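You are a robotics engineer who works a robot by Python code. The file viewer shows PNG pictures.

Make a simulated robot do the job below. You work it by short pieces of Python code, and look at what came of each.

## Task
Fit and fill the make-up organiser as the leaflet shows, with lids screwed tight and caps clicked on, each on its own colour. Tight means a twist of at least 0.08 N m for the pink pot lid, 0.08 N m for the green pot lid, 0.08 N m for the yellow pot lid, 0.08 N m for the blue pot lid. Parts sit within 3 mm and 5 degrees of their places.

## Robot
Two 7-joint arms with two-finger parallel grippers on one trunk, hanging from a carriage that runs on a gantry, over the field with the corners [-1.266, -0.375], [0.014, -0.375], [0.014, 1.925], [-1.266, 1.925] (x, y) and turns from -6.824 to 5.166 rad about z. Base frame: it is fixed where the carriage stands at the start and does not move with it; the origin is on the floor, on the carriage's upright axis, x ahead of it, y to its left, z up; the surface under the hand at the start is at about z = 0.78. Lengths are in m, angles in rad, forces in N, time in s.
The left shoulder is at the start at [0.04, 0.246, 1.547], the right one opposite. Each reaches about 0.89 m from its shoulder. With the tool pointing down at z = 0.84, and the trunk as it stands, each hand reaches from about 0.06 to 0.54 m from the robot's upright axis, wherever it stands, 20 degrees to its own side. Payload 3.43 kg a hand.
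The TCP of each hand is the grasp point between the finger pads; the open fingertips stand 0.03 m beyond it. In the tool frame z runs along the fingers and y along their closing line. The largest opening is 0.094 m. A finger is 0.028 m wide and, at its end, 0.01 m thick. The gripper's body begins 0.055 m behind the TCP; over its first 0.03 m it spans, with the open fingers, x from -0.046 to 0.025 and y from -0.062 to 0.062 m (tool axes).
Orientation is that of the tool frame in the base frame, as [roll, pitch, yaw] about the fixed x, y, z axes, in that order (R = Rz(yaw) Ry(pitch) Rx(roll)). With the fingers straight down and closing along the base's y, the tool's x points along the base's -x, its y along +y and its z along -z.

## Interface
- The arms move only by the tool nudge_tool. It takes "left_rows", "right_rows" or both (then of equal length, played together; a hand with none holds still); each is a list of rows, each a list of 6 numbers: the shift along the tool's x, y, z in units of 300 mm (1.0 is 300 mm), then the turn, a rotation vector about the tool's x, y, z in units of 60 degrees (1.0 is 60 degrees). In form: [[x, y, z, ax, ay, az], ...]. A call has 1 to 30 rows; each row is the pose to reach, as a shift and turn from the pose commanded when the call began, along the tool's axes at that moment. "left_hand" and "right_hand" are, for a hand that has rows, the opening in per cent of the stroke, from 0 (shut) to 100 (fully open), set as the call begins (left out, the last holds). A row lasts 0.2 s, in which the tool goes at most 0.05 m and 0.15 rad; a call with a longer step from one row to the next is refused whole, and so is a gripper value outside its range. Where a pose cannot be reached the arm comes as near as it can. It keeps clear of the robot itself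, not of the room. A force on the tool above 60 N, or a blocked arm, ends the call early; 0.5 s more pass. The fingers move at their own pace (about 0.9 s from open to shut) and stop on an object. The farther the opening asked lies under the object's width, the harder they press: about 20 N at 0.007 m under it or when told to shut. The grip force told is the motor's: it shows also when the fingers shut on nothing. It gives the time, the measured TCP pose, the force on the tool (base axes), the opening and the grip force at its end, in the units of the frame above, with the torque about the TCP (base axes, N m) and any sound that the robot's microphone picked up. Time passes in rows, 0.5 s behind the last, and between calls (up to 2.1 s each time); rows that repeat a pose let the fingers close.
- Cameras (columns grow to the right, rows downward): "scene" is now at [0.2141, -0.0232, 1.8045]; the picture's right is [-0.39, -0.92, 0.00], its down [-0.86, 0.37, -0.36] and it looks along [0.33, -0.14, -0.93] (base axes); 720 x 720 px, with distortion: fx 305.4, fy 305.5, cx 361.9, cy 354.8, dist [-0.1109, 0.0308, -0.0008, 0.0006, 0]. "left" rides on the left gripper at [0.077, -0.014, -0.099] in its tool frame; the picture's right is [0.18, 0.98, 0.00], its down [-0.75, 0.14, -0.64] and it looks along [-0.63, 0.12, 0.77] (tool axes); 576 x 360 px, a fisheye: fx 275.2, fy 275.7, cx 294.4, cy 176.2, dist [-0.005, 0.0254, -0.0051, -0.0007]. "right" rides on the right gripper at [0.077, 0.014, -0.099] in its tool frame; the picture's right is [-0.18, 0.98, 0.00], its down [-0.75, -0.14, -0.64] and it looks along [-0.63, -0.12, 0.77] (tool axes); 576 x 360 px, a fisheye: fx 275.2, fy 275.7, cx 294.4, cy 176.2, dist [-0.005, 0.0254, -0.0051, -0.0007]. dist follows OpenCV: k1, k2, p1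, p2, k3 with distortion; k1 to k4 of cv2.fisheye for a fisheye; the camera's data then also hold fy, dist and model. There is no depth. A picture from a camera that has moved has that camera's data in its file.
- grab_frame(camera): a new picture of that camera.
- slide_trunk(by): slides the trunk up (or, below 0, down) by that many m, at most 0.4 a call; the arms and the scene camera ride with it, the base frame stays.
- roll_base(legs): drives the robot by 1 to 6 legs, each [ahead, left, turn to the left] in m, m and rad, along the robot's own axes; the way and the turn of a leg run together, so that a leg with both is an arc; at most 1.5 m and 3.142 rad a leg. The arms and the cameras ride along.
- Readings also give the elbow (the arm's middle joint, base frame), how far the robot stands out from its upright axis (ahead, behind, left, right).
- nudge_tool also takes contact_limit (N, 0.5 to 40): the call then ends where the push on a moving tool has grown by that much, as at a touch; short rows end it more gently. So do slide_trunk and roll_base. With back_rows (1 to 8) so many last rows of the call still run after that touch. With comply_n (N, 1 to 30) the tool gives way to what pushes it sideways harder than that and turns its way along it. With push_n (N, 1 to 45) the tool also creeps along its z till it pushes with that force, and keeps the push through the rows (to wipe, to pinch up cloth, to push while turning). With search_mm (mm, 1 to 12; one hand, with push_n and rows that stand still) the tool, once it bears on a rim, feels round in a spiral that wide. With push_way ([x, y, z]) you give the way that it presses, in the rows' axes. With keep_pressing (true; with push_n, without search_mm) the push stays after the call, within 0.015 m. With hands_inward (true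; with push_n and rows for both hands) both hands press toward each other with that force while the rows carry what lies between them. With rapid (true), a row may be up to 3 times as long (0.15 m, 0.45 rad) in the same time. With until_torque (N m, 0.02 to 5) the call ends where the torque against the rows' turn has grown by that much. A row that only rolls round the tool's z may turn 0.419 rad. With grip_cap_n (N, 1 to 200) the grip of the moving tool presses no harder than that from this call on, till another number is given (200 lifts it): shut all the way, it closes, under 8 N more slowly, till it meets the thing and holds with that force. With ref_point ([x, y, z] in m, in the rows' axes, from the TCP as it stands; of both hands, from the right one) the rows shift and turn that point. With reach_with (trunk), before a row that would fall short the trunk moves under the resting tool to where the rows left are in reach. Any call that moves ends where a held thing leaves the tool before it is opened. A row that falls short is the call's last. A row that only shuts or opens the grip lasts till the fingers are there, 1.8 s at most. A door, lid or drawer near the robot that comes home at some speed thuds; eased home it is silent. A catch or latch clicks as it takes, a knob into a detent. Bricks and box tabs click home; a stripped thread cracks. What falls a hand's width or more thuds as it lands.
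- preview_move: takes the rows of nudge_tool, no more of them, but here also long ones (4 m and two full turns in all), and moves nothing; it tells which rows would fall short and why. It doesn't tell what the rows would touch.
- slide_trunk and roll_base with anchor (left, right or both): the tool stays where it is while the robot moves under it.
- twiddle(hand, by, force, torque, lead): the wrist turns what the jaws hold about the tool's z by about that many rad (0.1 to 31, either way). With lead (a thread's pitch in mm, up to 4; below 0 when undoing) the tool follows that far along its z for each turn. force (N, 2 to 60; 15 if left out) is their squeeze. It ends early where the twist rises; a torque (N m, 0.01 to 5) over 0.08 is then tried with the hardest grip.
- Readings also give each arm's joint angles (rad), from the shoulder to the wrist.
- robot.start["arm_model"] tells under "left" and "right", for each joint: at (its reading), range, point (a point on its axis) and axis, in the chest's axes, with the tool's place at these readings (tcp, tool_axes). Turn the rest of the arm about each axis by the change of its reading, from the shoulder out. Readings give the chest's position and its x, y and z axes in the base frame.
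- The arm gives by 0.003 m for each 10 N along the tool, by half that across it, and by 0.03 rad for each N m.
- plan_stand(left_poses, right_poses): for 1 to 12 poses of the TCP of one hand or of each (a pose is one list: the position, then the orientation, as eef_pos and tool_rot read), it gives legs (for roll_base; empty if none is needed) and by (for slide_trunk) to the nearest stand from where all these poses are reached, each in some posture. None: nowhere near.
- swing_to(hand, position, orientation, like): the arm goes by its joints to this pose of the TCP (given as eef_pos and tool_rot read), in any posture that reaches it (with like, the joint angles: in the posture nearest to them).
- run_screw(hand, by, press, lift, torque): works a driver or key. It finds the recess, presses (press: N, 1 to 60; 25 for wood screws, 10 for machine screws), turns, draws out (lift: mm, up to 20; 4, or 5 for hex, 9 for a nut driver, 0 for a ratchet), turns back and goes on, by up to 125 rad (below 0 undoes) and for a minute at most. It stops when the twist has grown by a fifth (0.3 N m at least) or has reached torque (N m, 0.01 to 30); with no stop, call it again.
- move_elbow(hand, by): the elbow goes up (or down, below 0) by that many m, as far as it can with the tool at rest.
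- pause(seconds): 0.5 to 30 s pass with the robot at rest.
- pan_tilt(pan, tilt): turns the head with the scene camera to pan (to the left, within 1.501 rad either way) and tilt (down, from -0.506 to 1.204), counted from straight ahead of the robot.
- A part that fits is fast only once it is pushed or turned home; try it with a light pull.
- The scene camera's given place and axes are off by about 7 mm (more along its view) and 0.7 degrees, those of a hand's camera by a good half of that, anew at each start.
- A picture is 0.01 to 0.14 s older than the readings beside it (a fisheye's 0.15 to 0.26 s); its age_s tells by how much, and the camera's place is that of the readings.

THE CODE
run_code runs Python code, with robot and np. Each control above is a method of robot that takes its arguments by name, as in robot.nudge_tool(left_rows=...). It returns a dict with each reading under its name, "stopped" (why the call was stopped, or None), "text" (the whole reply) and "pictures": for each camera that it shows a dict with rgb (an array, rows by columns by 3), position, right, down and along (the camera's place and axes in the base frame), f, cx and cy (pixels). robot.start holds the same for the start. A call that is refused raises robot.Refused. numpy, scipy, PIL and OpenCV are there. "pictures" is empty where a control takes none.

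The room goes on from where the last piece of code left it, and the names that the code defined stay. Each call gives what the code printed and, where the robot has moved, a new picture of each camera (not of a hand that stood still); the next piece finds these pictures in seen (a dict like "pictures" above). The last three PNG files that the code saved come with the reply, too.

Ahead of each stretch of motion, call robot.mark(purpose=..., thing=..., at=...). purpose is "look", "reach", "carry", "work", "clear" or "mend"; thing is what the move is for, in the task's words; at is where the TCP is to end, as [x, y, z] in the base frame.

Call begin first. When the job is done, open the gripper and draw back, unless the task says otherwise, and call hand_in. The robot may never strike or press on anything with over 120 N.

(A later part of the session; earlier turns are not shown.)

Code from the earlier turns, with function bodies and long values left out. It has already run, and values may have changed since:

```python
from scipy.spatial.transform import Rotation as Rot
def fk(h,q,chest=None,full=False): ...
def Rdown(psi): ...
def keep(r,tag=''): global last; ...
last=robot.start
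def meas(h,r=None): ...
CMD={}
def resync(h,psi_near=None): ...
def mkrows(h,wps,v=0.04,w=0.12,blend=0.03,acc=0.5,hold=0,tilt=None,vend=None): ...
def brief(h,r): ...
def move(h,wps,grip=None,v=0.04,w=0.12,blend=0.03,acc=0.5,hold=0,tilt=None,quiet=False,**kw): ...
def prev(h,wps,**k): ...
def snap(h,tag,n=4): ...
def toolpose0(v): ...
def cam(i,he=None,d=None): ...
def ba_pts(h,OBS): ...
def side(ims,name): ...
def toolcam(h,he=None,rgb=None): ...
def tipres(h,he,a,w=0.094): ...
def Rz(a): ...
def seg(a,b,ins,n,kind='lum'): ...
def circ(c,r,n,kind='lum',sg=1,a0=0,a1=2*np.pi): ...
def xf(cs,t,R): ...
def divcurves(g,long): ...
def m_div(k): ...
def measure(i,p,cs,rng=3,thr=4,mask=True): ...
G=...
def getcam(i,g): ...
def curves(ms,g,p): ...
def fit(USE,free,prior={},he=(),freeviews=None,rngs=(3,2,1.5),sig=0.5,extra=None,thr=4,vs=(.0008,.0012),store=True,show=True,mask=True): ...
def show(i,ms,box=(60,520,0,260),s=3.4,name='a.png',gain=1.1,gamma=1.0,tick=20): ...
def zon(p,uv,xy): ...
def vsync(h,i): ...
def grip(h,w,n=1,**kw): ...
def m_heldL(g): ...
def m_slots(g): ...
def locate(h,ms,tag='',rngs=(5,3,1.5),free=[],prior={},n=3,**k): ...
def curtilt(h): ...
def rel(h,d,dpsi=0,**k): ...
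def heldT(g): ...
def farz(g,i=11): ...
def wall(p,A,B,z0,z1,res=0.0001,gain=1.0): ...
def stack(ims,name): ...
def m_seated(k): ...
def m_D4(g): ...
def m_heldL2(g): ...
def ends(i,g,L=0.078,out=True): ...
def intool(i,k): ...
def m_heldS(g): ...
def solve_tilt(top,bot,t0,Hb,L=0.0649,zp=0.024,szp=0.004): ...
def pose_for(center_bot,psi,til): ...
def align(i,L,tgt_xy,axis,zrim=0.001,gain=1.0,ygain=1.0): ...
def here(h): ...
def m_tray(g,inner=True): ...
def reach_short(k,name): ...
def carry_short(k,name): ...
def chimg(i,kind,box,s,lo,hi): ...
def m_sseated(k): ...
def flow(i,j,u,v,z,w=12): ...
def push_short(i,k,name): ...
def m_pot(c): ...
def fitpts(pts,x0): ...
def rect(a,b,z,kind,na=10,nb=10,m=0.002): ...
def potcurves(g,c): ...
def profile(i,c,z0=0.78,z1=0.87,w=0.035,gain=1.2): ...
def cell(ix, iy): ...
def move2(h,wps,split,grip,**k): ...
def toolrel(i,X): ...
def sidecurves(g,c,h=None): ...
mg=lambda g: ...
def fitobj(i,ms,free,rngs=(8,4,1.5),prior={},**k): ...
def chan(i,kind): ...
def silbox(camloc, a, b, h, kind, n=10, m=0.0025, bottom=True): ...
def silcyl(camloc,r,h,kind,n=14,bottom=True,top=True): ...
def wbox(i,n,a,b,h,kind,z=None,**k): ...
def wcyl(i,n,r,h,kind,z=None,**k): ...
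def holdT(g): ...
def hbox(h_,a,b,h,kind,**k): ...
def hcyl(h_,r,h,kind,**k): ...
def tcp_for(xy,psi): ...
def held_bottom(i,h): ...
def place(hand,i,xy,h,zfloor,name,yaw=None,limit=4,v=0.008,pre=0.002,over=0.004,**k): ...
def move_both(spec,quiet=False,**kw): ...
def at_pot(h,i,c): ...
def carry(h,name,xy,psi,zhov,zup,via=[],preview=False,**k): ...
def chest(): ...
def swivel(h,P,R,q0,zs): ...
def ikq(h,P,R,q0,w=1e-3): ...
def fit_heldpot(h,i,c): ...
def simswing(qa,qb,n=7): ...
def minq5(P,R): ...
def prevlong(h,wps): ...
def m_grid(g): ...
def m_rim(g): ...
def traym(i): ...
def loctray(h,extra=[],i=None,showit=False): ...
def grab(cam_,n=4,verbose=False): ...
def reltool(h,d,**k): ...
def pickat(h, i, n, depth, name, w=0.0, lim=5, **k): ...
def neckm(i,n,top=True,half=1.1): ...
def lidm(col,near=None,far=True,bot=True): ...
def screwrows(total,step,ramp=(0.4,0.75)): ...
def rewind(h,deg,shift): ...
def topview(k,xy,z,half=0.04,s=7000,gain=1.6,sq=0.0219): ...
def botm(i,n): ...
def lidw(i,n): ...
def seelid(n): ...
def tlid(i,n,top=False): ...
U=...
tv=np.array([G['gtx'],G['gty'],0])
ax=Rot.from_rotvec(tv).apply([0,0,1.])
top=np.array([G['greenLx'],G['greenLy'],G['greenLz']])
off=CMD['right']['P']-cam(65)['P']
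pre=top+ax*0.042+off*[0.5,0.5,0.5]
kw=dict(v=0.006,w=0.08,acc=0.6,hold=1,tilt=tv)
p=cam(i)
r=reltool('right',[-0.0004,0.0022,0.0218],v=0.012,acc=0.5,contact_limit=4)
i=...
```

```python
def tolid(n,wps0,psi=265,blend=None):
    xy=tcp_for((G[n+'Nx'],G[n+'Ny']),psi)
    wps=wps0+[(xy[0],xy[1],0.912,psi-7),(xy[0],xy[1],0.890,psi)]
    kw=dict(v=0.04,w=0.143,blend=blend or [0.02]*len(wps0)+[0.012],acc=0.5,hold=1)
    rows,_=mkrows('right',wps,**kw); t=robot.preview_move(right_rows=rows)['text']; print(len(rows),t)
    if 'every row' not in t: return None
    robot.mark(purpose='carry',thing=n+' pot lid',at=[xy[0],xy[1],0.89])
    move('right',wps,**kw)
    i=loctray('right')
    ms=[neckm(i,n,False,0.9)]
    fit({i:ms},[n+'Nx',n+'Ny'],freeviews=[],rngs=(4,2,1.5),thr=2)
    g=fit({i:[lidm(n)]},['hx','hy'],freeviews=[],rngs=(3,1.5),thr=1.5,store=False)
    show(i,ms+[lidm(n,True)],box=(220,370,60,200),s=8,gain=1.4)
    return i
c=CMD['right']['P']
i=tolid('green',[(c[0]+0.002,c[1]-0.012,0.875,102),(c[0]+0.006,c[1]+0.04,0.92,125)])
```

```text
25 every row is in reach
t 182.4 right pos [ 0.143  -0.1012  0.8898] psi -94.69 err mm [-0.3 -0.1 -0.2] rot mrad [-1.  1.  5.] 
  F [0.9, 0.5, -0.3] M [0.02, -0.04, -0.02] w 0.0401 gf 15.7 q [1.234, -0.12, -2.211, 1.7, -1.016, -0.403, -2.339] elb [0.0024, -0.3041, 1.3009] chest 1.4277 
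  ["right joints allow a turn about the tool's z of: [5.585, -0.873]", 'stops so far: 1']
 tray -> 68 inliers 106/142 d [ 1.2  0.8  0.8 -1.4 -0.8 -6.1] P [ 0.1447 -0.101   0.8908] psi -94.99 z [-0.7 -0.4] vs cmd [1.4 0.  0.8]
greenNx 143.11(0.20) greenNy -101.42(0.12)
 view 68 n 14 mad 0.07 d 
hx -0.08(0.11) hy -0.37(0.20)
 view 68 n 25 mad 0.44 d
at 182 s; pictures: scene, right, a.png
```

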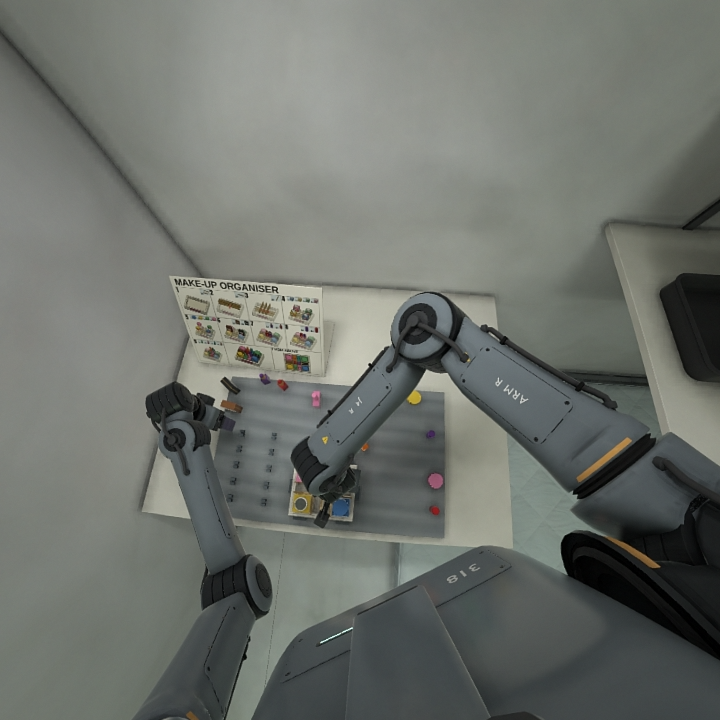

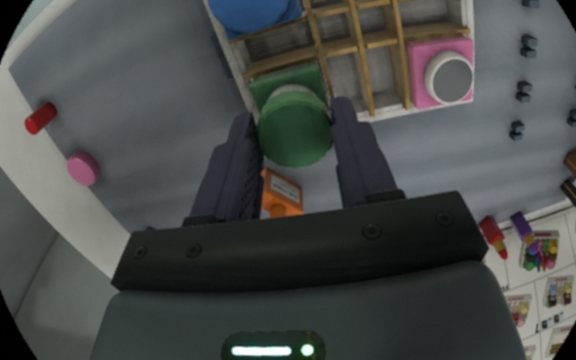

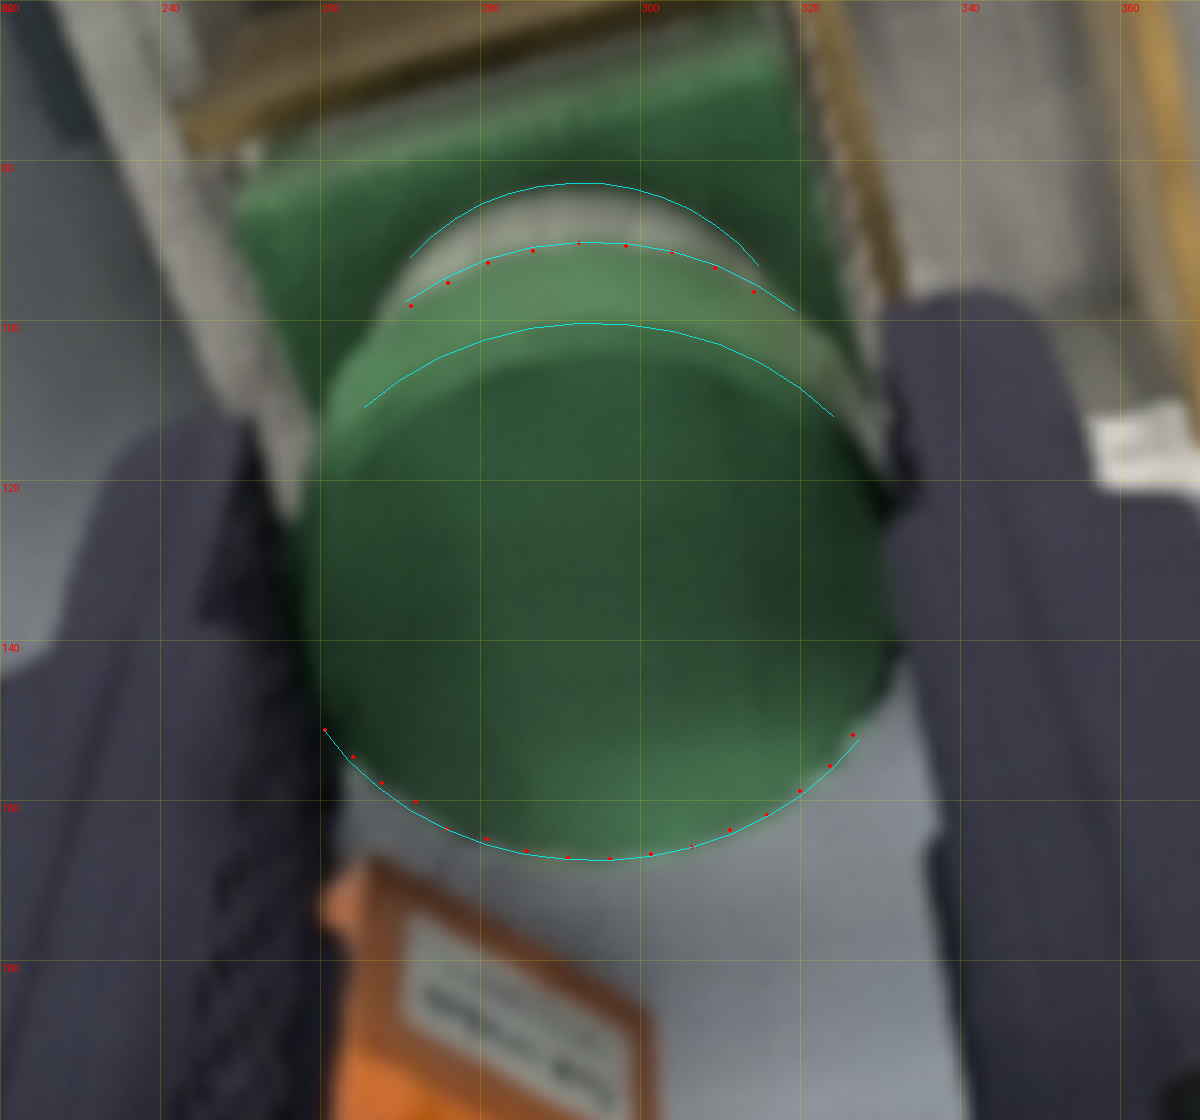

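```python
def setlid(n,i):
    r=place('right',i,(G[n+'Nx'],G[n+'Ny']),G['lh'],0.838,n+' pot lid',limit=3,v=0.004,pre=0.004,over=0.003)
    j=loctray('right'); B,Rw=held_bottom(j,G['lh']); print('lid bottom',np.round(B,4))
    return j,B
def stroke(n,total,step,tq=0.12,push=4,ref=None):
    robot.mark(purpose='work',thing=n+' pot lid',at=list(CMD['right']['P']-[0,0,0.002]))
    rows=screwrows(total,step); p0=CMD['right']['psi']; kw={}
    if ref is not None: kw['ref_point']=ref
    r=keep(robot.nudge_tool(right_rows=rows,push_n=push,until_torque=tq,**kw),'right')
    resync('right',p0-rows[-1][-1]*60*(0.6 if r['stopped'] else 1)); brief('right',r); print('turned %.1f'%(p0-CMD['right']['psi']))
    return r
j,B=setlid('green',68)
if B[2]<0.8425:
    r=stroke('green',5.3,0.22)
```

```text
bottom [ 0.1443 -0.1012  0.8576] correct [ -1.2  -0.3 -19.6] yaw 0.00 up axis [   1.    0. 1000.]
t 184.5 right pos [ 0.1433 -0.101   0.8742] psi -94.69 err mm [1.1 0.3 6.8] rot mrad [1. 1. 5.] 
  F [0.5, 0.1, -0.4] M [0.02, 0.0, -0.02] w 0.0401 gf 16.1 q [1.208, -0.127, -2.236, 1.656, -0.983, -0.407, -2.37] elb [0.0045, -0.3018, 1.2901] chest 1.4276 
  ["right joints allow a turn about the tool's z of: [5.76, -0.873]", 'stops so far: 1', "stopped in row 8 (right hand): the force on the tool changed by as much as was asked; the commanded pose now lies on the row's line, as far along as the tool got"]
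 tray -> 69 inliers 102/135 d [ 1.6  0.4 -0.7 -1.4  1.8 -0.2] P [ 0.1443 -0.1005  0.8739] psi -94.67 z [-2.7  0.4] vs cmd [ 1.   0.5 -0.3]
lid bottom [ 0.1438 -0.1006  0.8407]
t 189.9 right pos [ 0.1423 -0.1007  0.871 ] psi -38.48 err mm [0. 0. 0.] rot mrad [0. 0. 0.] 
  F [-0.2, 0.2, 2.5] M [0.09, -0.05, 0.02] w 0.0401 gf 15.5 q [0.557, 0.117, -1.428, 1.545, -1.48, -0.998, 2.447] elb [-0.1197, -0.227, 1.1411] chest 1.4277 
  ["right joints allow a turn about the tool's z of: [0.524, -6.109]", 'stops so far: 1']
turned 303.8
at 190 s; pictures: scene, right
```

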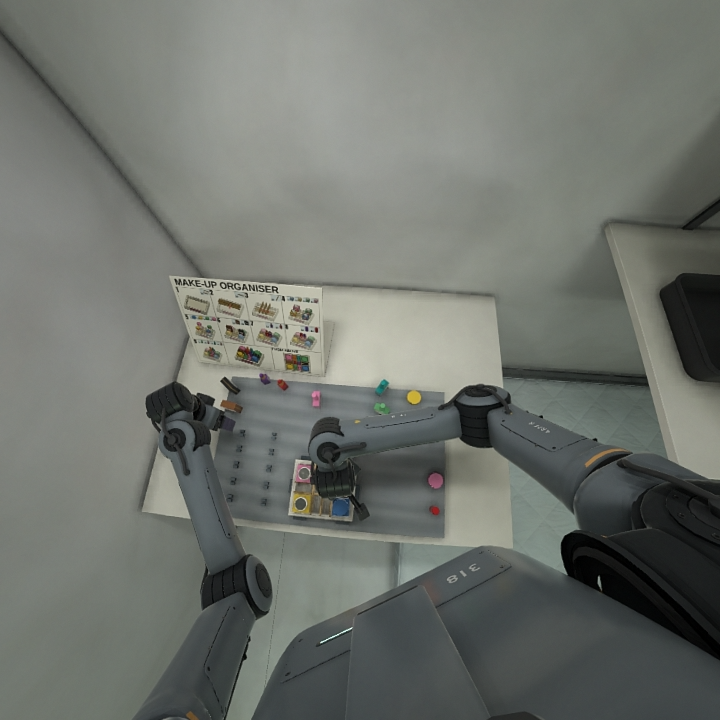

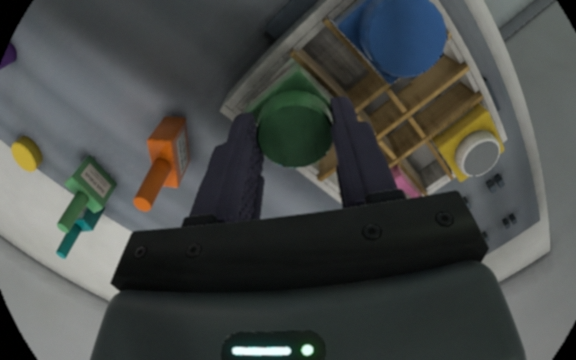

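```python
def regrip(n,deg,shift=(0,0,-0.0005)):
    robot.mark(purpose='work',thing=n+' pot lid',at=list(CMD['right']['P']))
    keep(robot.nudge_tool(right_rows=[[0,0,-0.0008/0.3,0,0,0]],right_hand=0.053/0.094*100),'right')
    rows=rewind('right',deg,shift); p0=CMD['right']['psi']
    r=keep(robot.nudge_tool(right_rows=rows),'right'); resync('right',p0+deg); brief('right',r)
    if r['stopped']: return r
    return grip('right',0.0)
r=regrip('green',200,(0,0,0.0003))
if not r['stopped']:
    r=stroke('green',3.4,0.125,tq=0.15,push=3)
    i=loctray('right')
    topview(i,cell(-2,-1),0.8345).save('a.png')
```

```text
t 193.4 right pos [ 0.1432 -0.1016  0.8694] psi 161.38 err mm [0. 0. 0.] rot mrad [0. 0. 0.] 
  F [0.7, 0.2, -0.1] M [0.01, 0.0, -0.04] w 0.0527 gf 0.1 q [1.18, -0.112, -2.213, 1.644, -1.002, -0.431, -0.583] elb [-0.0023, -0.3012, 1.2864] chest 1.4281 
  ["right joints allow a turn about the tool's z of: [4.014, -2.618]", 'stops so far: 1']
t 194.4 right pos [ 0.1431 -0.1022  0.8709] psi 161.38 err mm [-0.1 -0.6  1.5] rot mrad [0. 0. 0.] 
  F [0.3, 0.8, 0.4] M [-0.04, 0.0, 0.0] w 0.0401 gf 15.2 q [1.18, -0.11, -2.213, 1.644, -1.0, -0.429, -0.585] elb [-0.0023, -0.3012, 1.2864] chest 1.428 
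  ["right joints allow a turn about the tool's z of: [4.014, -2.618]", 'stops so far: 1']
t 200.0 right pos [ 0.1436 -0.1009  0.8682] psi 10.06 err mm [0. 0. 0.] rot mrad [0. 0. 0.] 
  F [0.3, -0.2, -1.5] M [-0.05, 0.01, 0.04] w 0.0401 gf 15.0 q [0.74, 0.101, -1.667, 1.567, -1.358, -0.824, 1.714] elb [-0.0943, -0.2623, 1.1736] chest 1.428 
  ["right joints allow a turn about the tool's z of: [1.396, -5.236]", 'stops so far: 1', 'stopped in row 23 (right hand): the torque grew by the amount asked; the commanded pose is now the measured one']
turned 151.3
 tray -> 70 inliers 60/94 d [-0.3 -1.6 -0.1  2.2  0.9 -5.6] P [ 0.1438 -0.1018  0.8691] psi 9.78 z [0.1 4.1] vs cmd [ 0.2 -0.9  0.9]
at 200 s; pictures: scene, right, a.png
```

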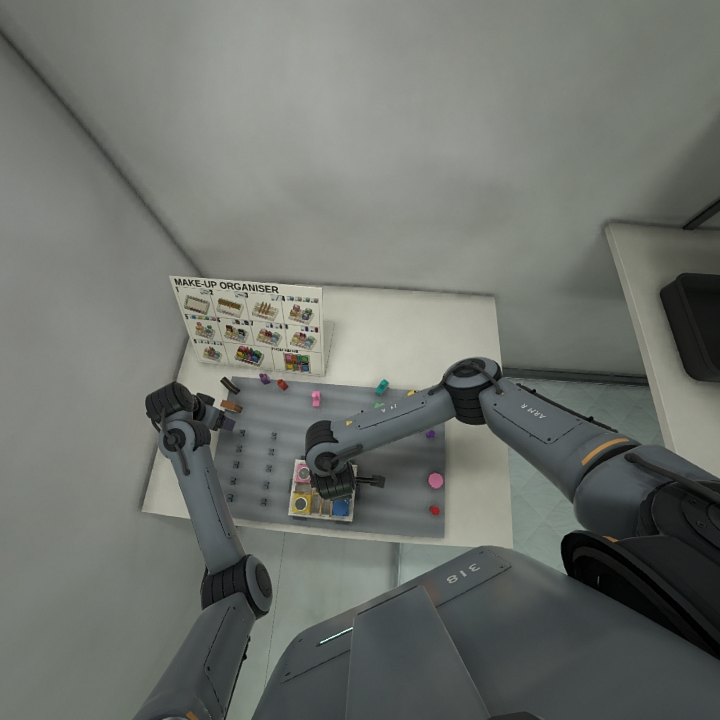

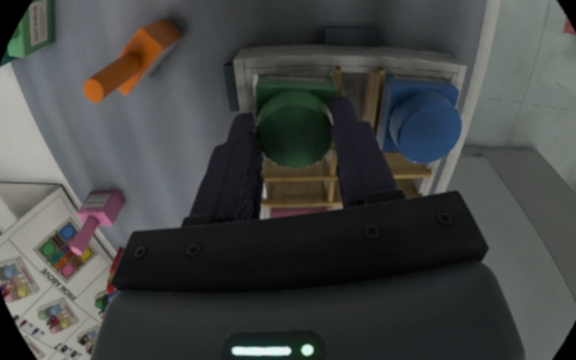

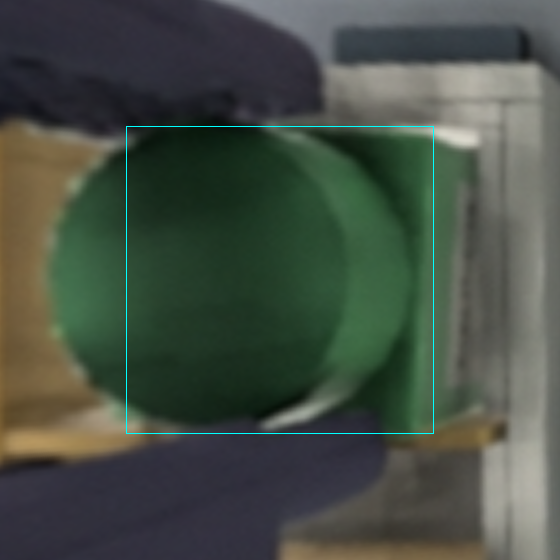

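```python
def square(deg):
    r=keep(robot.nudge_tool(right_rows=[[0.,0.,0.,0.,0.,float(-deg/60)]]),'right'); resync('right',CMD['right']['psi']); brief('right',r)
def gonext(n,prevn,psi,zup=0.917):
    c=CMD['right']['P'].copy(); p0=CMD['right']['psi']; L=np.array([G[n+'Lx'],G[n+'Ly']]); u=(L-c[:2])/np.linalg.norm(L-c[:2])
    wps=[(c[0],c[1],0.9,p0+2),(*(c[:2]+0.035*u),zup,p0+18),(L[0],L[1],zup-0.003,psi-8),(L[0],L[1],0.848,psi)]
    kw=dict(v=0.04,w=0.145,blend=[0.012,0.02,0.03],acc=0.5,hold=1)
    rows,_=mkrows('right',wps,**kw); t=robot.preview_move(right_rows=rows)['text']; print(len(rows),t)
    if 'every row' not in t: return None
    robot.mark(purpose='clear',thing=prevn+' pot lid',at=[c[0],c[1],0.9])
    grip('right',0.056)
    robot.mark(purpose='reach',thing=n+' pot lid',at=[L[0],L[1],0.848])
    move('right',wps,**kw)
    return seelid(n)
square(2.4)
j=loctray('right'); topview(j,cell(-2,-1),0.8345).save('b.png')
i=gonext('yellow','green',130)
```

```text
t 200.6 right pos [ 0.1437 -0.1013  0.8682] psi 12.75 err mm [0. 0. 0.] rot mrad [0. 0. 0.] 
  F [0.1, -0.3, 0.1] M [0.0, -0.02, -0.01] w 0.0401 gf 14.8 q [0.771, 0.094, -1.707, 1.573, -1.339, -0.794, 1.691] elb [-0.0896, -0.2695, 1.1804] chest 1.4279 
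  ["right joints allow a turn about the tool's z of: [1.396, -5.236]", 'stops so far: 1']
 tray -> 71 inliers 37/67 d [ 0.2 -0.5 -1.1 -0.7 -0.6 -2.2] P [ 0.1441 -0.101   0.8676] psi 12.58 z [1.7 1.2] vs cmd [ 0.4  0.3 -0.6]
18 every row is in reach
t 201.3 right pos [ 0.1436 -0.1012  0.8682] psi 12.75 err mm [-0.1  0.1  0. ] rot mrad [0. 0. 0.] 
  F [-1.0, -0.5, 0.1] M [-0.02, -0.02, -0.03] w 0.0561 gf 0.1 q [0.771, 0.094, -1.705, 1.573, -1.339, -0.794, 1.691] elb [-0.0896, -0.2695, 1.1804] chest 1.4279 
  ["right joints allow a turn about the tool's z of: [1.396, -5.236]", 'stops so far: 1']
t 205.1 right pos [-0.0462 -0.3409  0.8484] psi 129.92 err mm [-1.4 -0.5  0.4] rot mrad [-0.  5. -1.] 
  F [1.1, -0.6, 1.0] M [0.02, -0.01, -0.04] w 0.0561 gf 0.1 q [1.22, 0.674, -2.175, 1.681, -0.771, -0.354, -0.846] elb [-0.2491, -0.3795, 1.3149] chest 1.4272 
  ["right joints allow a turn about the tool's z of: [4.189, -2.269]", 'stops so far: 1']
72
yellowLx -44.11(0.12) yellowLy -336.80(0.19) yellowLz 798.07(0.45)
 view 72 n 44 mad 0.22 d
at 205 s; pictures: scene, right, b.png, a.png
```

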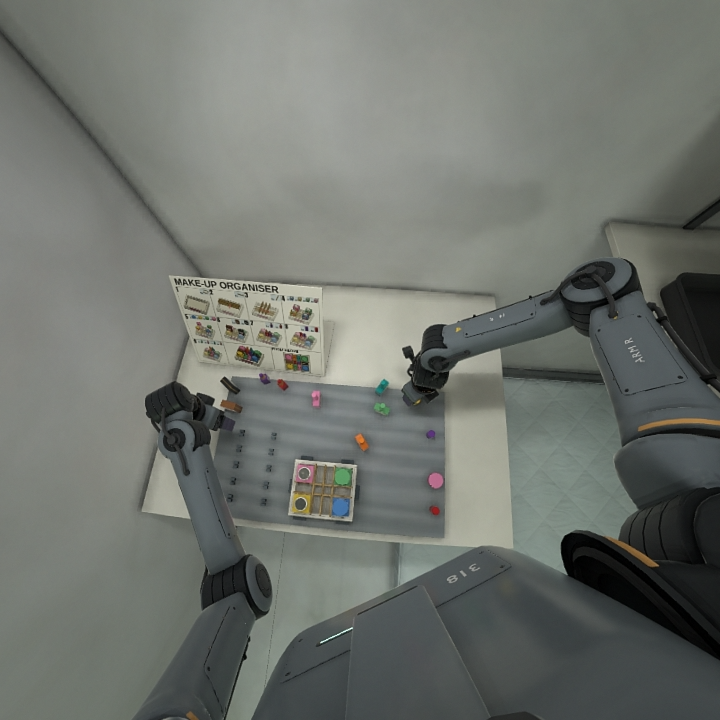

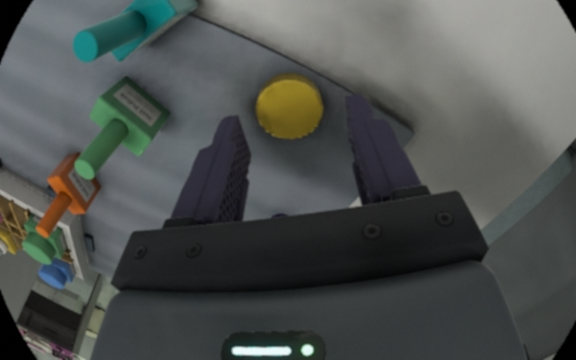

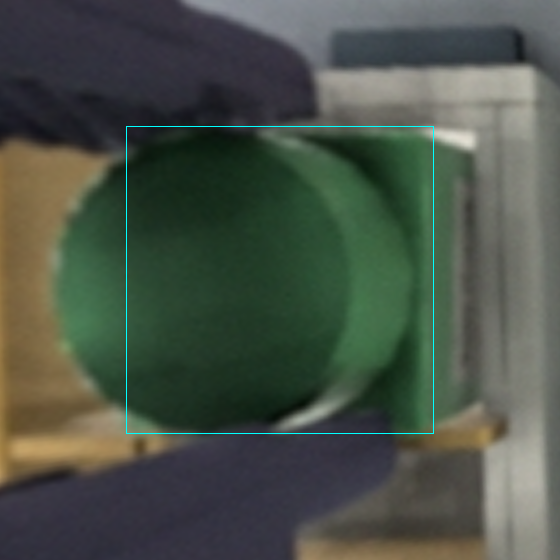

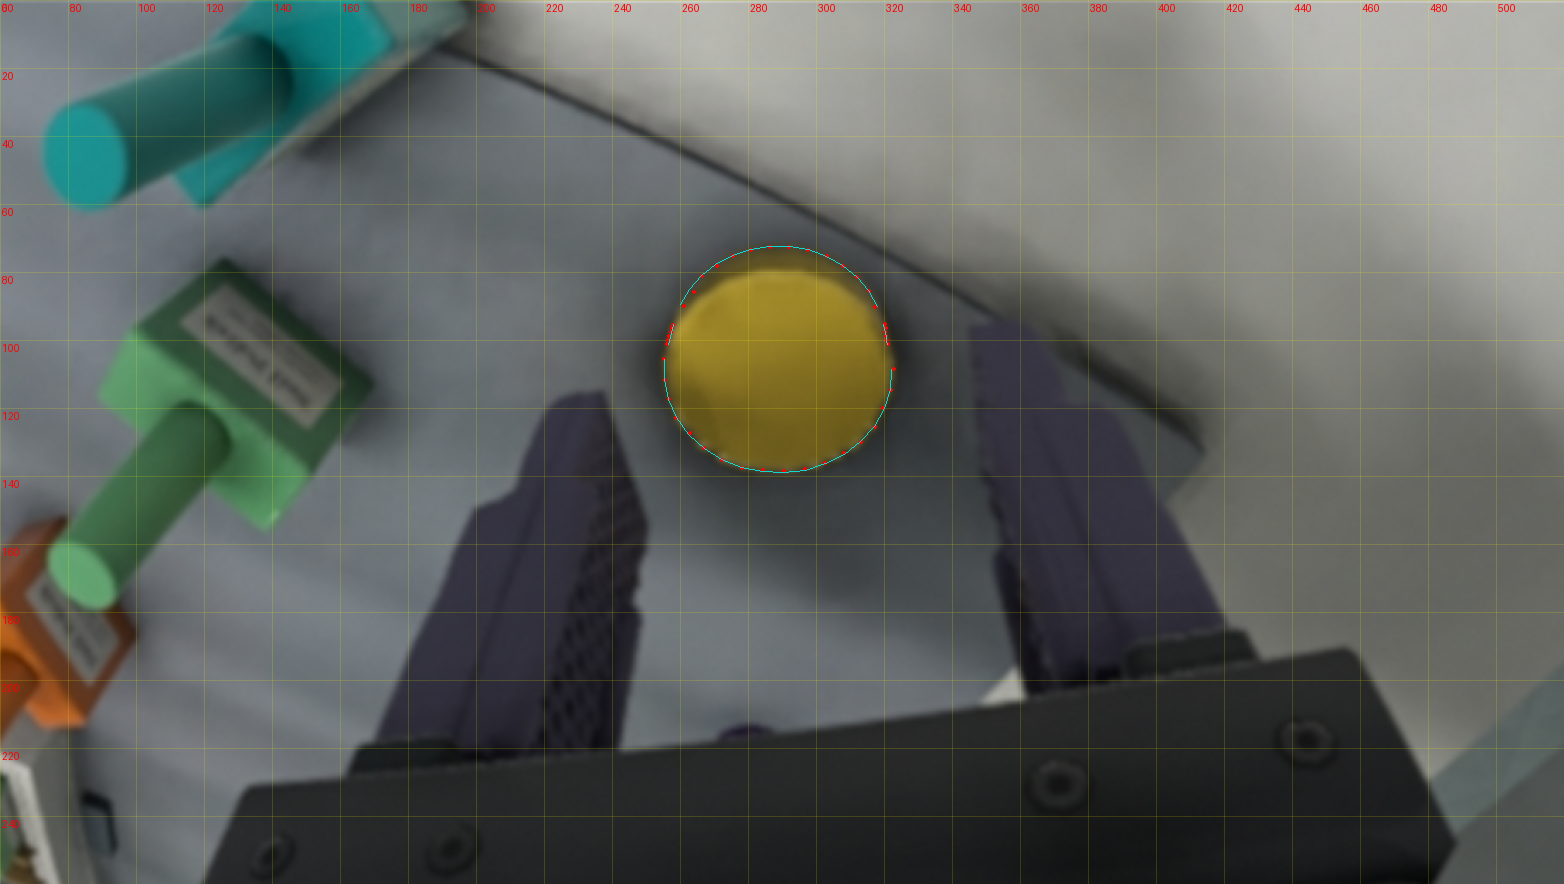

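```python
def picklid(n,i,zt=0.7992):
    G[n+'Lz']=zt; fitobj(i,lidw(i,n),[n+'Lx',n+'Ly'],rngs=(3,1.5),thr=2)
    r=pickat('right',i,n+'L',0.0078,n+' pot lid')
    if r['stopped']: return None
    grip('right',0.0)
    i=snap('right',n+' lid gripped',3); print(i)
    G.update(hx=0,hy=0,hz=0.0205,ha=0,hp=0,hr=0)
    fit({i:[lidm(n,True)]},['hx','hy','hz'],prior={'hz':(last['right_eef_pos'][2]-0.8005,0.0007)},freeviews=[],rngs=(5,3,1.5),thr=1.5)
    show(i,[lidm(n,True)],box=(220,370,60,200),s=8,gain=1.6); return i
i=picklid('yellow',72)
```

```text
yellowLx -43.91(0.09) yellowLy -337.17(0.11)
 view 72 n 44 mad 0.30 d 
correct [  3.1   1.7 -27. ]
t 206.7 right pos [-0.044  -0.3373  0.8196] psi 129.81 err mm [-2.3  1.4 -1.4] rot mrad [-0.  5. -3.] 
  F [-0.1, 0.6, -0.4] M [-0.02, -0.01, 0.02] w 0.0561 gf 0.0 q [1.162, 0.632, -2.178, 1.595, -0.723, -0.347, -0.874] elb [-0.234, -0.3697, 1.3007] chest 1.4272 
  ["right joints allow a turn about the tool's z of: [6.283, -2.269]", 'stops so far: 1']
t 207.9 right pos [-0.0442 -0.3374  0.8196] psi 129.81 err mm [-2.5  1.3 -1.4] rot mrad [-0.  5. -3.] 
  F [0.1, -0.7, -0.3] M [-0.01, 0.0, 0.03] w 0.04 gf 15.4 q [1.162, 0.632, -2.178, 1.595, -0.723, -0.347, -0.874] elb [-0.234, -0.3697, 1.3007] chest 1.4272 
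  ["right joints allow a turn about the tool's z of: [6.283, -2.269]", 'stops so far: 1']
73
hx -0.21(0.17) hy -0.22(0.12) hz 20.10(0.31)
 view 73 n 37 mad 0.12 d
at 208 s; pictures: scene, right, a.png
```

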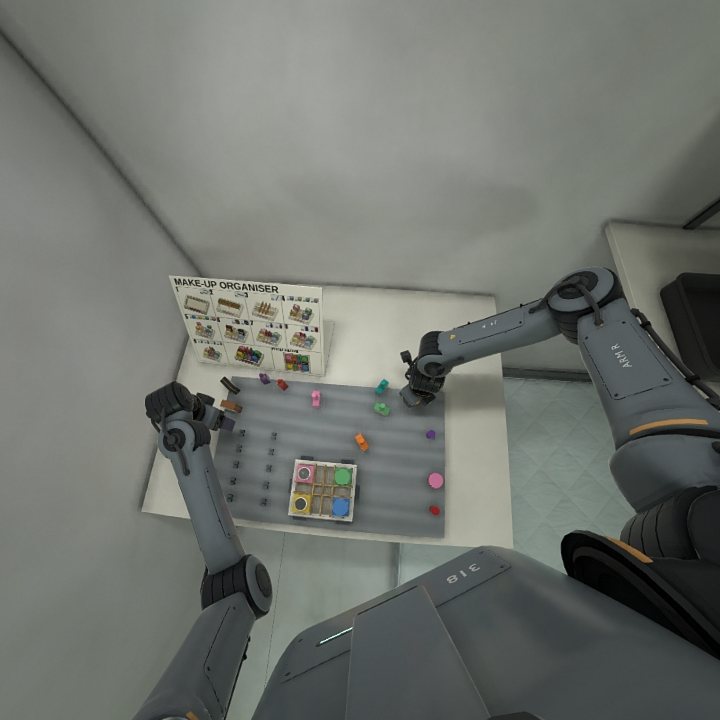

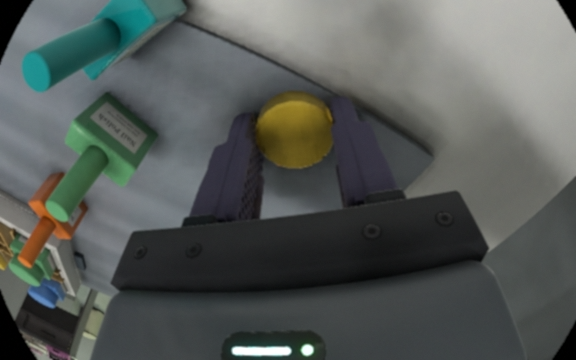

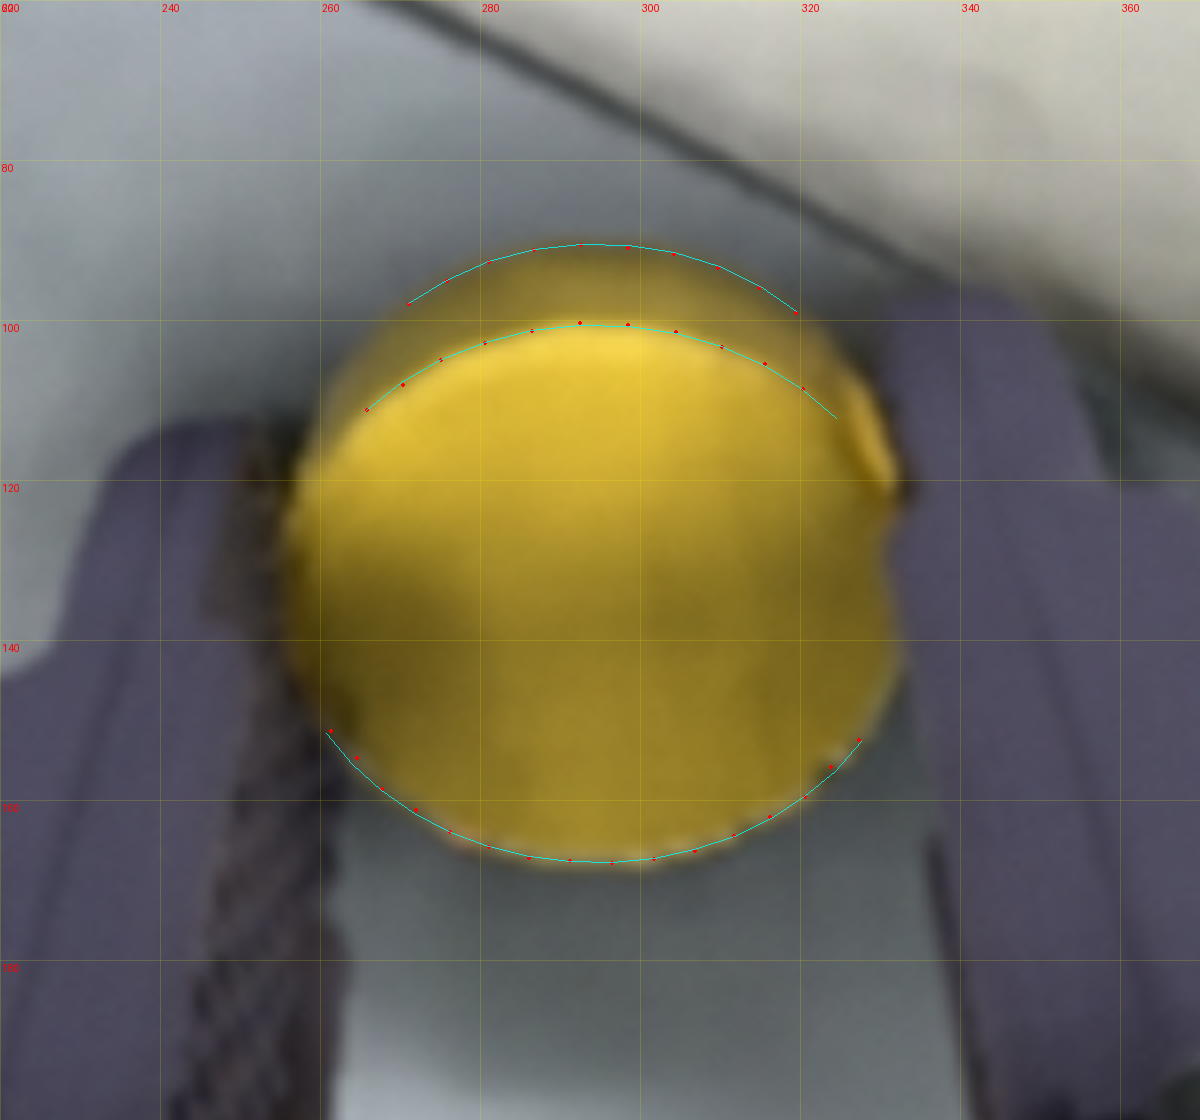

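```python
c=CMD['right']['P']; xy=(G['yellowNx'],G['yellowNy'])
prevlong('right',[(c[0],c[1],0.917,135),(xy[0],xy[1],0.912,258),(xy[0],xy[1],0.872,265),(xy[0],xy[1],0.872,180),(xy[0],xy[1],0.872,90),(xy[0],xy[1],0.872,0),(xy[0],xy[1],0.872,-38)])
print(last['left_joint angles'],last['left_elbow'])
```

```text
every row is in reach
[0.138, 0.019, 0.068, 1.588, 0.059, -1.73, -0.784] [0.281, 0.1009, 1.0937]
at 208 s; pictures: scene
```

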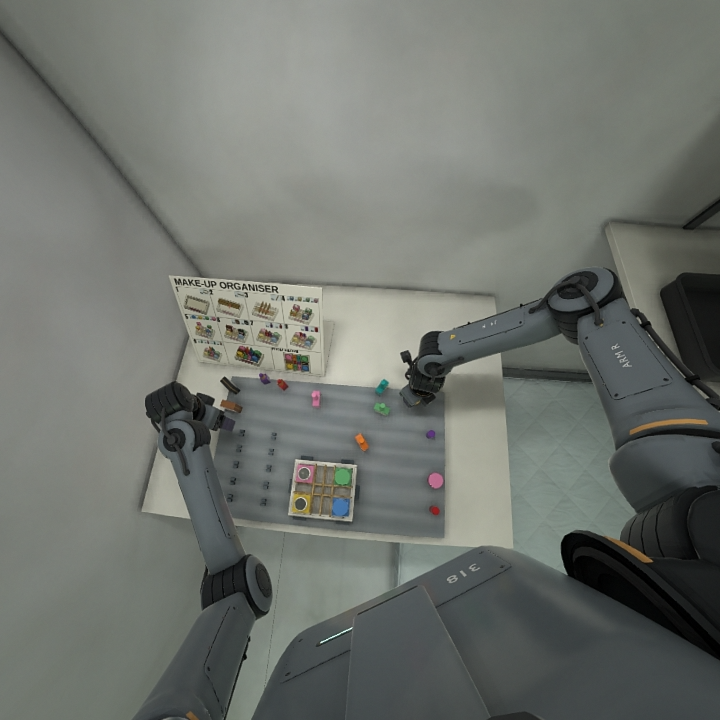

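```python
def segd(p,a,b):
    t=np.clip((p-a)@(b-a)/((b-a)@(b-a)),0,1); return np.linalg.norm(p-a-t*(b-a))
ql=np.array(last['left_joint angles']); PL,RL=meas('left')
def clear(ql):
    _,_,pts=fk('left',ql,chest(),True); out=[]
    for z,ps in ((0.912,258),(0.89,265),(0.872,265),(0.872,225),(0.872,180)):
        P=np.array([xy[0],xy[1],z]); R=Rdown(ps); cm=P+R@[0.077,0.014,-0.099]; wr=P+[0,0,0.19]
        out.append([min(segd(q,pts[2],pts[3]),segd(q,pts[3],pts[4])) for q in (cm,wr)])
    return np.round(out,3).T
print(clear(ql))
for z in (1.11,1.13,1.16):
    q=swivel('left',PL,RL,ql,[z]); print(clear(q))
```

```text
[[0.094 0.116 0.133 0.13  0.137]
 [0.099 0.101 0.106 0.106 0.106]]
1.110 [ 0.19  0.11 -0.17  1.52  0.84 -1.76 -1.34] [0.313 0.095 1.102] 0.0000
[[0.105 0.128 0.144 0.135 0.138]
 [0.104 0.106 0.112 0.112 0.112]]
1.130 [ 0.36  0.23 -0.46  1.33  1.58 -1.92 -1.87] [0.362 0.066 1.125] 0.0000
[[0.144 0.167 0.182 0.16  0.152]
 [0.13  0.134 0.14  0.14  0.14 ]]
1.160 [ 0.52  0.38 -0.84  1.19  1.92 -2.24 -1.96] [0.415 0.054 1.157] 0.0000
[[0.197 0.219 0.232 0.198 0.177]
 [0.173 0.178 0.184 0.184 0.184]]
at 208 s; pictures: none, as the robot has not moved
```

```python
for P in ([0.52,-0.15,0.93],[0.53,-0.12,0.94],[0.55,-0.17,0.94],[0.54,-0.19,0.97]):
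    q,e=ikq('left',np.array(P),Rdown(-100),ql); print(P,np.round(q,2),np.round(fk('left',q,chest(),True)[2][3],3),'%.4f'%e); print(clear(q))
```

```text
[0.52, -0.15, 0.93] [ 0.08  0.02  0.24  1.65  0.02 -1.73 -0.92] [0.281 0.121 1.092] 0.0000
[[0.1   0.121 0.137 0.134 0.149]
 [0.124 0.125 0.129 0.129 0.129]]
[0.53, -0.12, 0.94] [ 0.04  0.02  0.31  1.72  0.01 -1.77 -0.98] [0.274 0.133 1.09 ] 0.0000
[[0.104 0.124 0.139 0.14  0.159]
 [0.133 0.135 0.138 0.138 0.138]]
[0.55, -0.17, 0.94] [ 0.18  0.05  0.26  1.55  0.01 -1.74 -0.93] [0.305 0.096 1.1  ] 0.0000
[[0.106 0.127 0.143 0.141 0.157]
 [0.127 0.129 0.133 0.133 0.133]]
[0.54, -0.19, 0.97] [ 0.22  0.05  0.21  1.59  0.03 -1.81 -0.9 ] [0.31  0.085 1.104] 0.0000
[[0.107 0.128 0.145 0.145 0.161]
 [0.121 0.124 0.13  0.13  0.13 ]]
at 208 s; pictures: none, as the robot has not moved
```

```python
n='yellow'; c=CMD['right']['P']; xy=tcp_for((G[n+'Nx'],G[n+'Ny']),265)
wps=[(c[0],c[1],0.895,134),(c[0]+0.035,c[1]+0.04,0.922,150),(xy[0]-0.01,xy[1]-0.01,0.912,258),(xy[0],xy[1],0.890,265)]
spec={'right':(wps,dict(v=0.04,w=0.143,blend=[0.02,0.02,0.012],acc=0.5,hold=1)),'left':([(0.55,-0.17,0.94,-100)],dict(v=0.015,acc=0.4))}
move_both(spec,preview=True)
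robot.mark(purpose='carry',thing='yellow pot lid',at=[xy[0],xy[1],0.89])
move_both(spec)
def seeneck(n):
    i=loctray('right')
    ms=[neckm(i,n,False,0.9)]
    fit({i:ms},[n+'Nx',n+'Ny'],freeviews=[],rngs=(4,2,1.5),thr=2)
    g=fit({i:[lidm(n)]},['hx','hy'],freeviews=[],rngs=(3,1.5),thr=1.5,store=False)
    show(i,ms+[lidm(n,True)],box=(220,370,60,200),s=8,gain=1.4); return i
i=seeneck('yellow')
```

```text
21 every row is in reach
t 212.5 right pos [ 0.2436 -0.025   0.8894] psi -95.03 err mm [-0.7  0.1 -0.6] rot mrad [ 2. -4. -1.] 
  F [-1.1, -0.4, -0.6] M [0.03, -0.04, -0.01] w 0.04 gf 15.8 q [1.031, -0.384, -2.039, 1.299, -1.192, -0.412, -2.428] elb [0.0547, -0.2182, 1.2597] chest 1.4278 
  ["left joints allow a turn about the tool's z of: [2.443, -4.887]", "right joints allow a turn about the tool's z of: [5.76, -0.524]", 'stops so far: 1']
t 212.5 left pos [ 0.5498 -0.1703  0.9412] psi -100.36 err mm [-0.2 -0.3  1.2] rot mrad [ 2.  1. -6.] 
  F [-0.9, 0.5, 0.3] M [0.0, 0.04, 0.01] w 0.0664 gf 0.1 q [0.187, 0.052, 0.26, 1.545, 0.003, -1.742, -0.925] elb [0.307, 0.0946, 1.1018] chest 1.4278 
  ["left joints allow a turn about the tool's z of: [2.443, -4.887]", "right joints allow a turn about the tool's z of: [5.76, -0.524]", 'stops so far: 1']
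 tray -> 74 inliers 52/90 d [ 0.7  0.5  1.1  0.4 -0.6 -0.6] P [ 0.2438 -0.0249  0.8911] psi -95.04 z [4.  2.1] vs cmd [-0.5  0.2  1.1]
yellowNx 243.61(0.19) yellowNy -25.25(0.12)
 view 74 n 14 mad 0.09 d 
hx -0.16(0.11) hy -0.16(0.24)
 view 74 n 21 mad 0.53 d
at 213 s; pictures: scene, right, left, a.png
```

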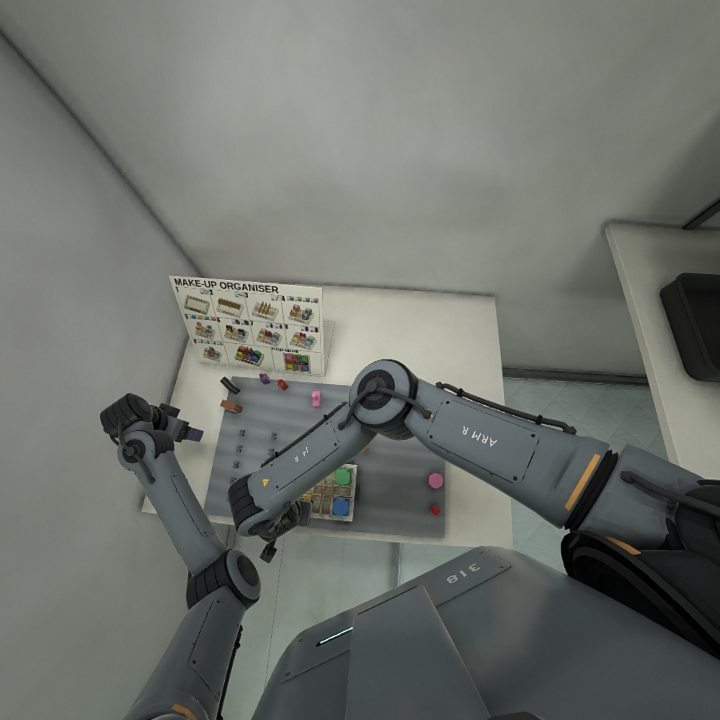

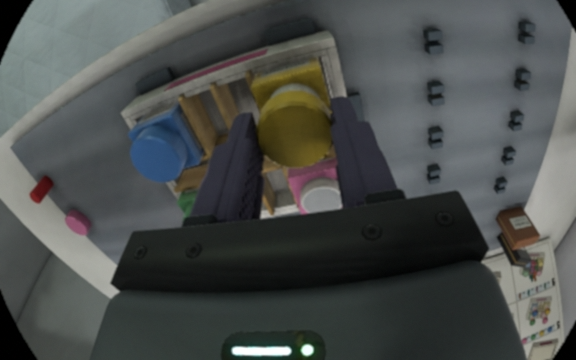

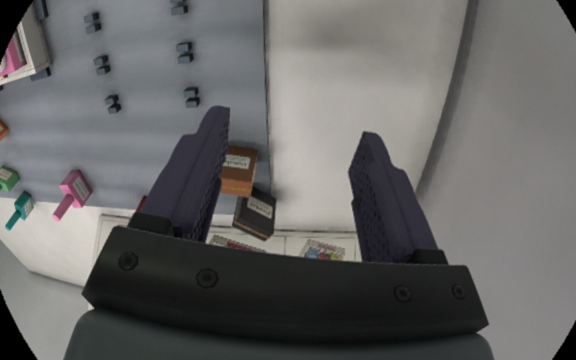

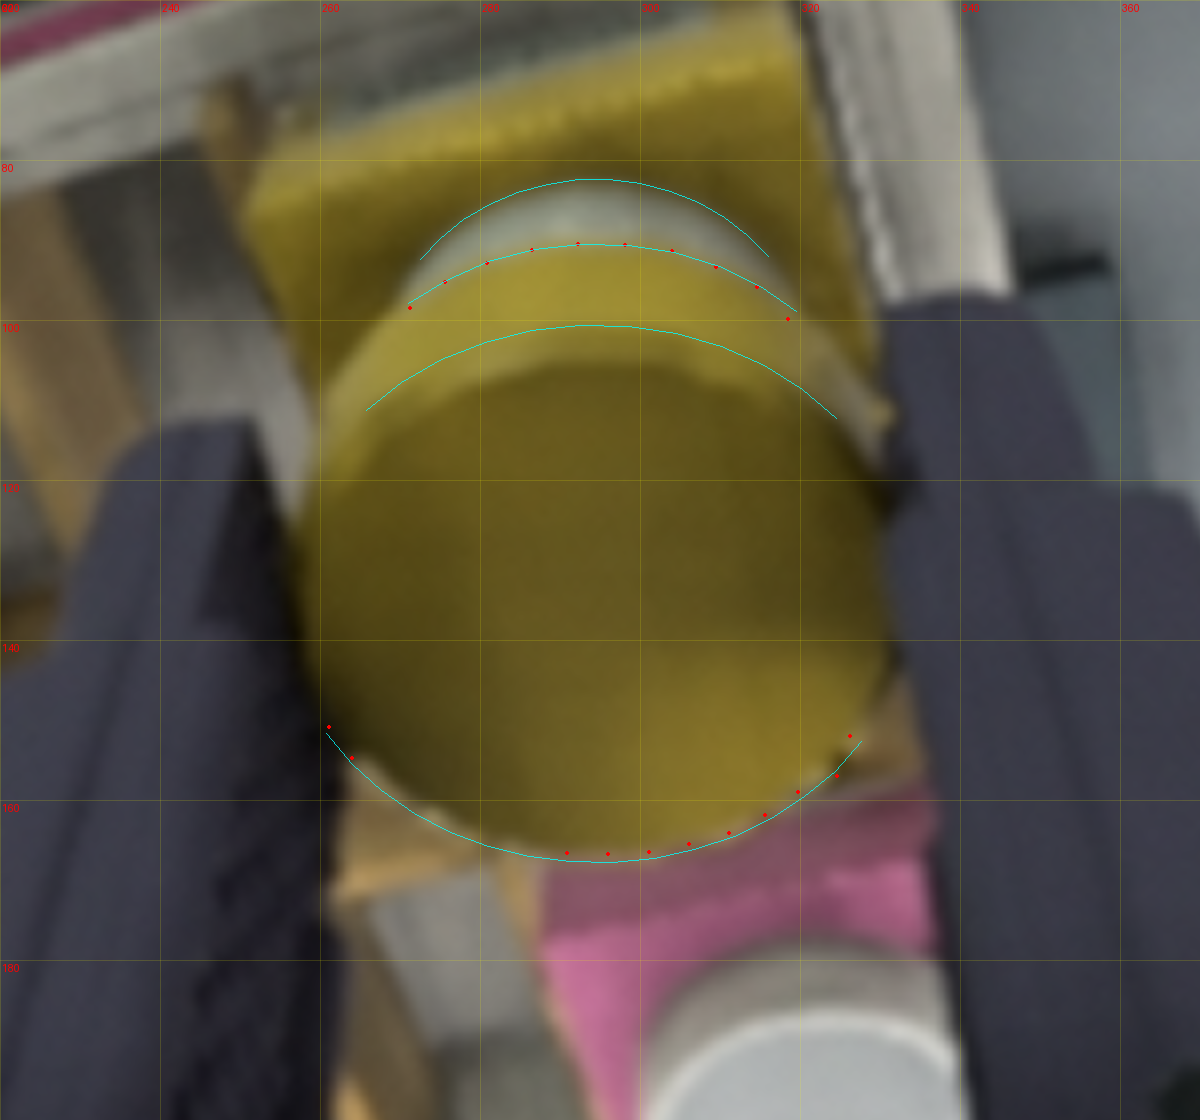

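```python
kL=snap('left','parked by palettes',3); print('left view',kL)
j,B=setlid('yellow',74)
if B[2]<0.8425:
    r=stroke('yellow',5.3,0.22)
```

```text
left view 75
bottom [ 0.2437 -0.025   0.8581] correct [ -0.1  -0.2 -20.1] yaw 0.00 up axis [  -4.   -2. 1000.]
t 214.7 right pos [ 0.242  -0.0249  0.8735] psi -95.14 err mm [-2.2  0.4  6.6] rot mrad [ 2. -4. -3.] 
  F [-0.3, -0.3, 0.2] M [-0.03, 0.0, 0.02] w 0.04 gf 15.7 q [0.965, -0.368, -2.021, 1.237, -1.182, -0.463, -2.505] elb [0.0506, -0.2106, 1.242] chest 1.428 
  ["right joints allow a turn about the tool's z of: [2.269, -0.524]", 'stops so far: 1', "stopped in row 8 (right hand): the force on the tool changed by as much as was asked; the commanded pose now lies on the row's line, as far along as the tool got"]
 tray -> 76 inliers 43/87 d [ 1.5  0.6 -0.7  0.8 -1.4 -0.6] P [ 0.2438 -0.025   0.8731] psi -95.14 z [3.9 3. ] vs cmd [ 1.8 -0.1 -0.4]
lid bottom [ 0.2436 -0.0251  0.8401]
t 220.2 right pos [ 0.2434 -0.0256  0.8705] psi -21.86 err mm [0. 0. 0.] rot mrad [0. 0. 0.] 
  F [-0.7, 0.0, 0.4] M [0.02, -0.04, -0.04] w 0.04 gf 16.0 q [0.545, -0.243, -1.459, 1.154, -1.377, -1.044, 2.08] elb [-0.0216, -0.158, 1.1556] chest 1.4277 
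  ["right joints allow a turn about the tool's z of: [0.0, -5.411]", 'stops so far: 2', "stopped in row 25 (right hand): the arm was blocked (arm near the robot's body); the commanded pose is now the measured one"]
turned 286.7
at 220 s; pictures: scene, right
```

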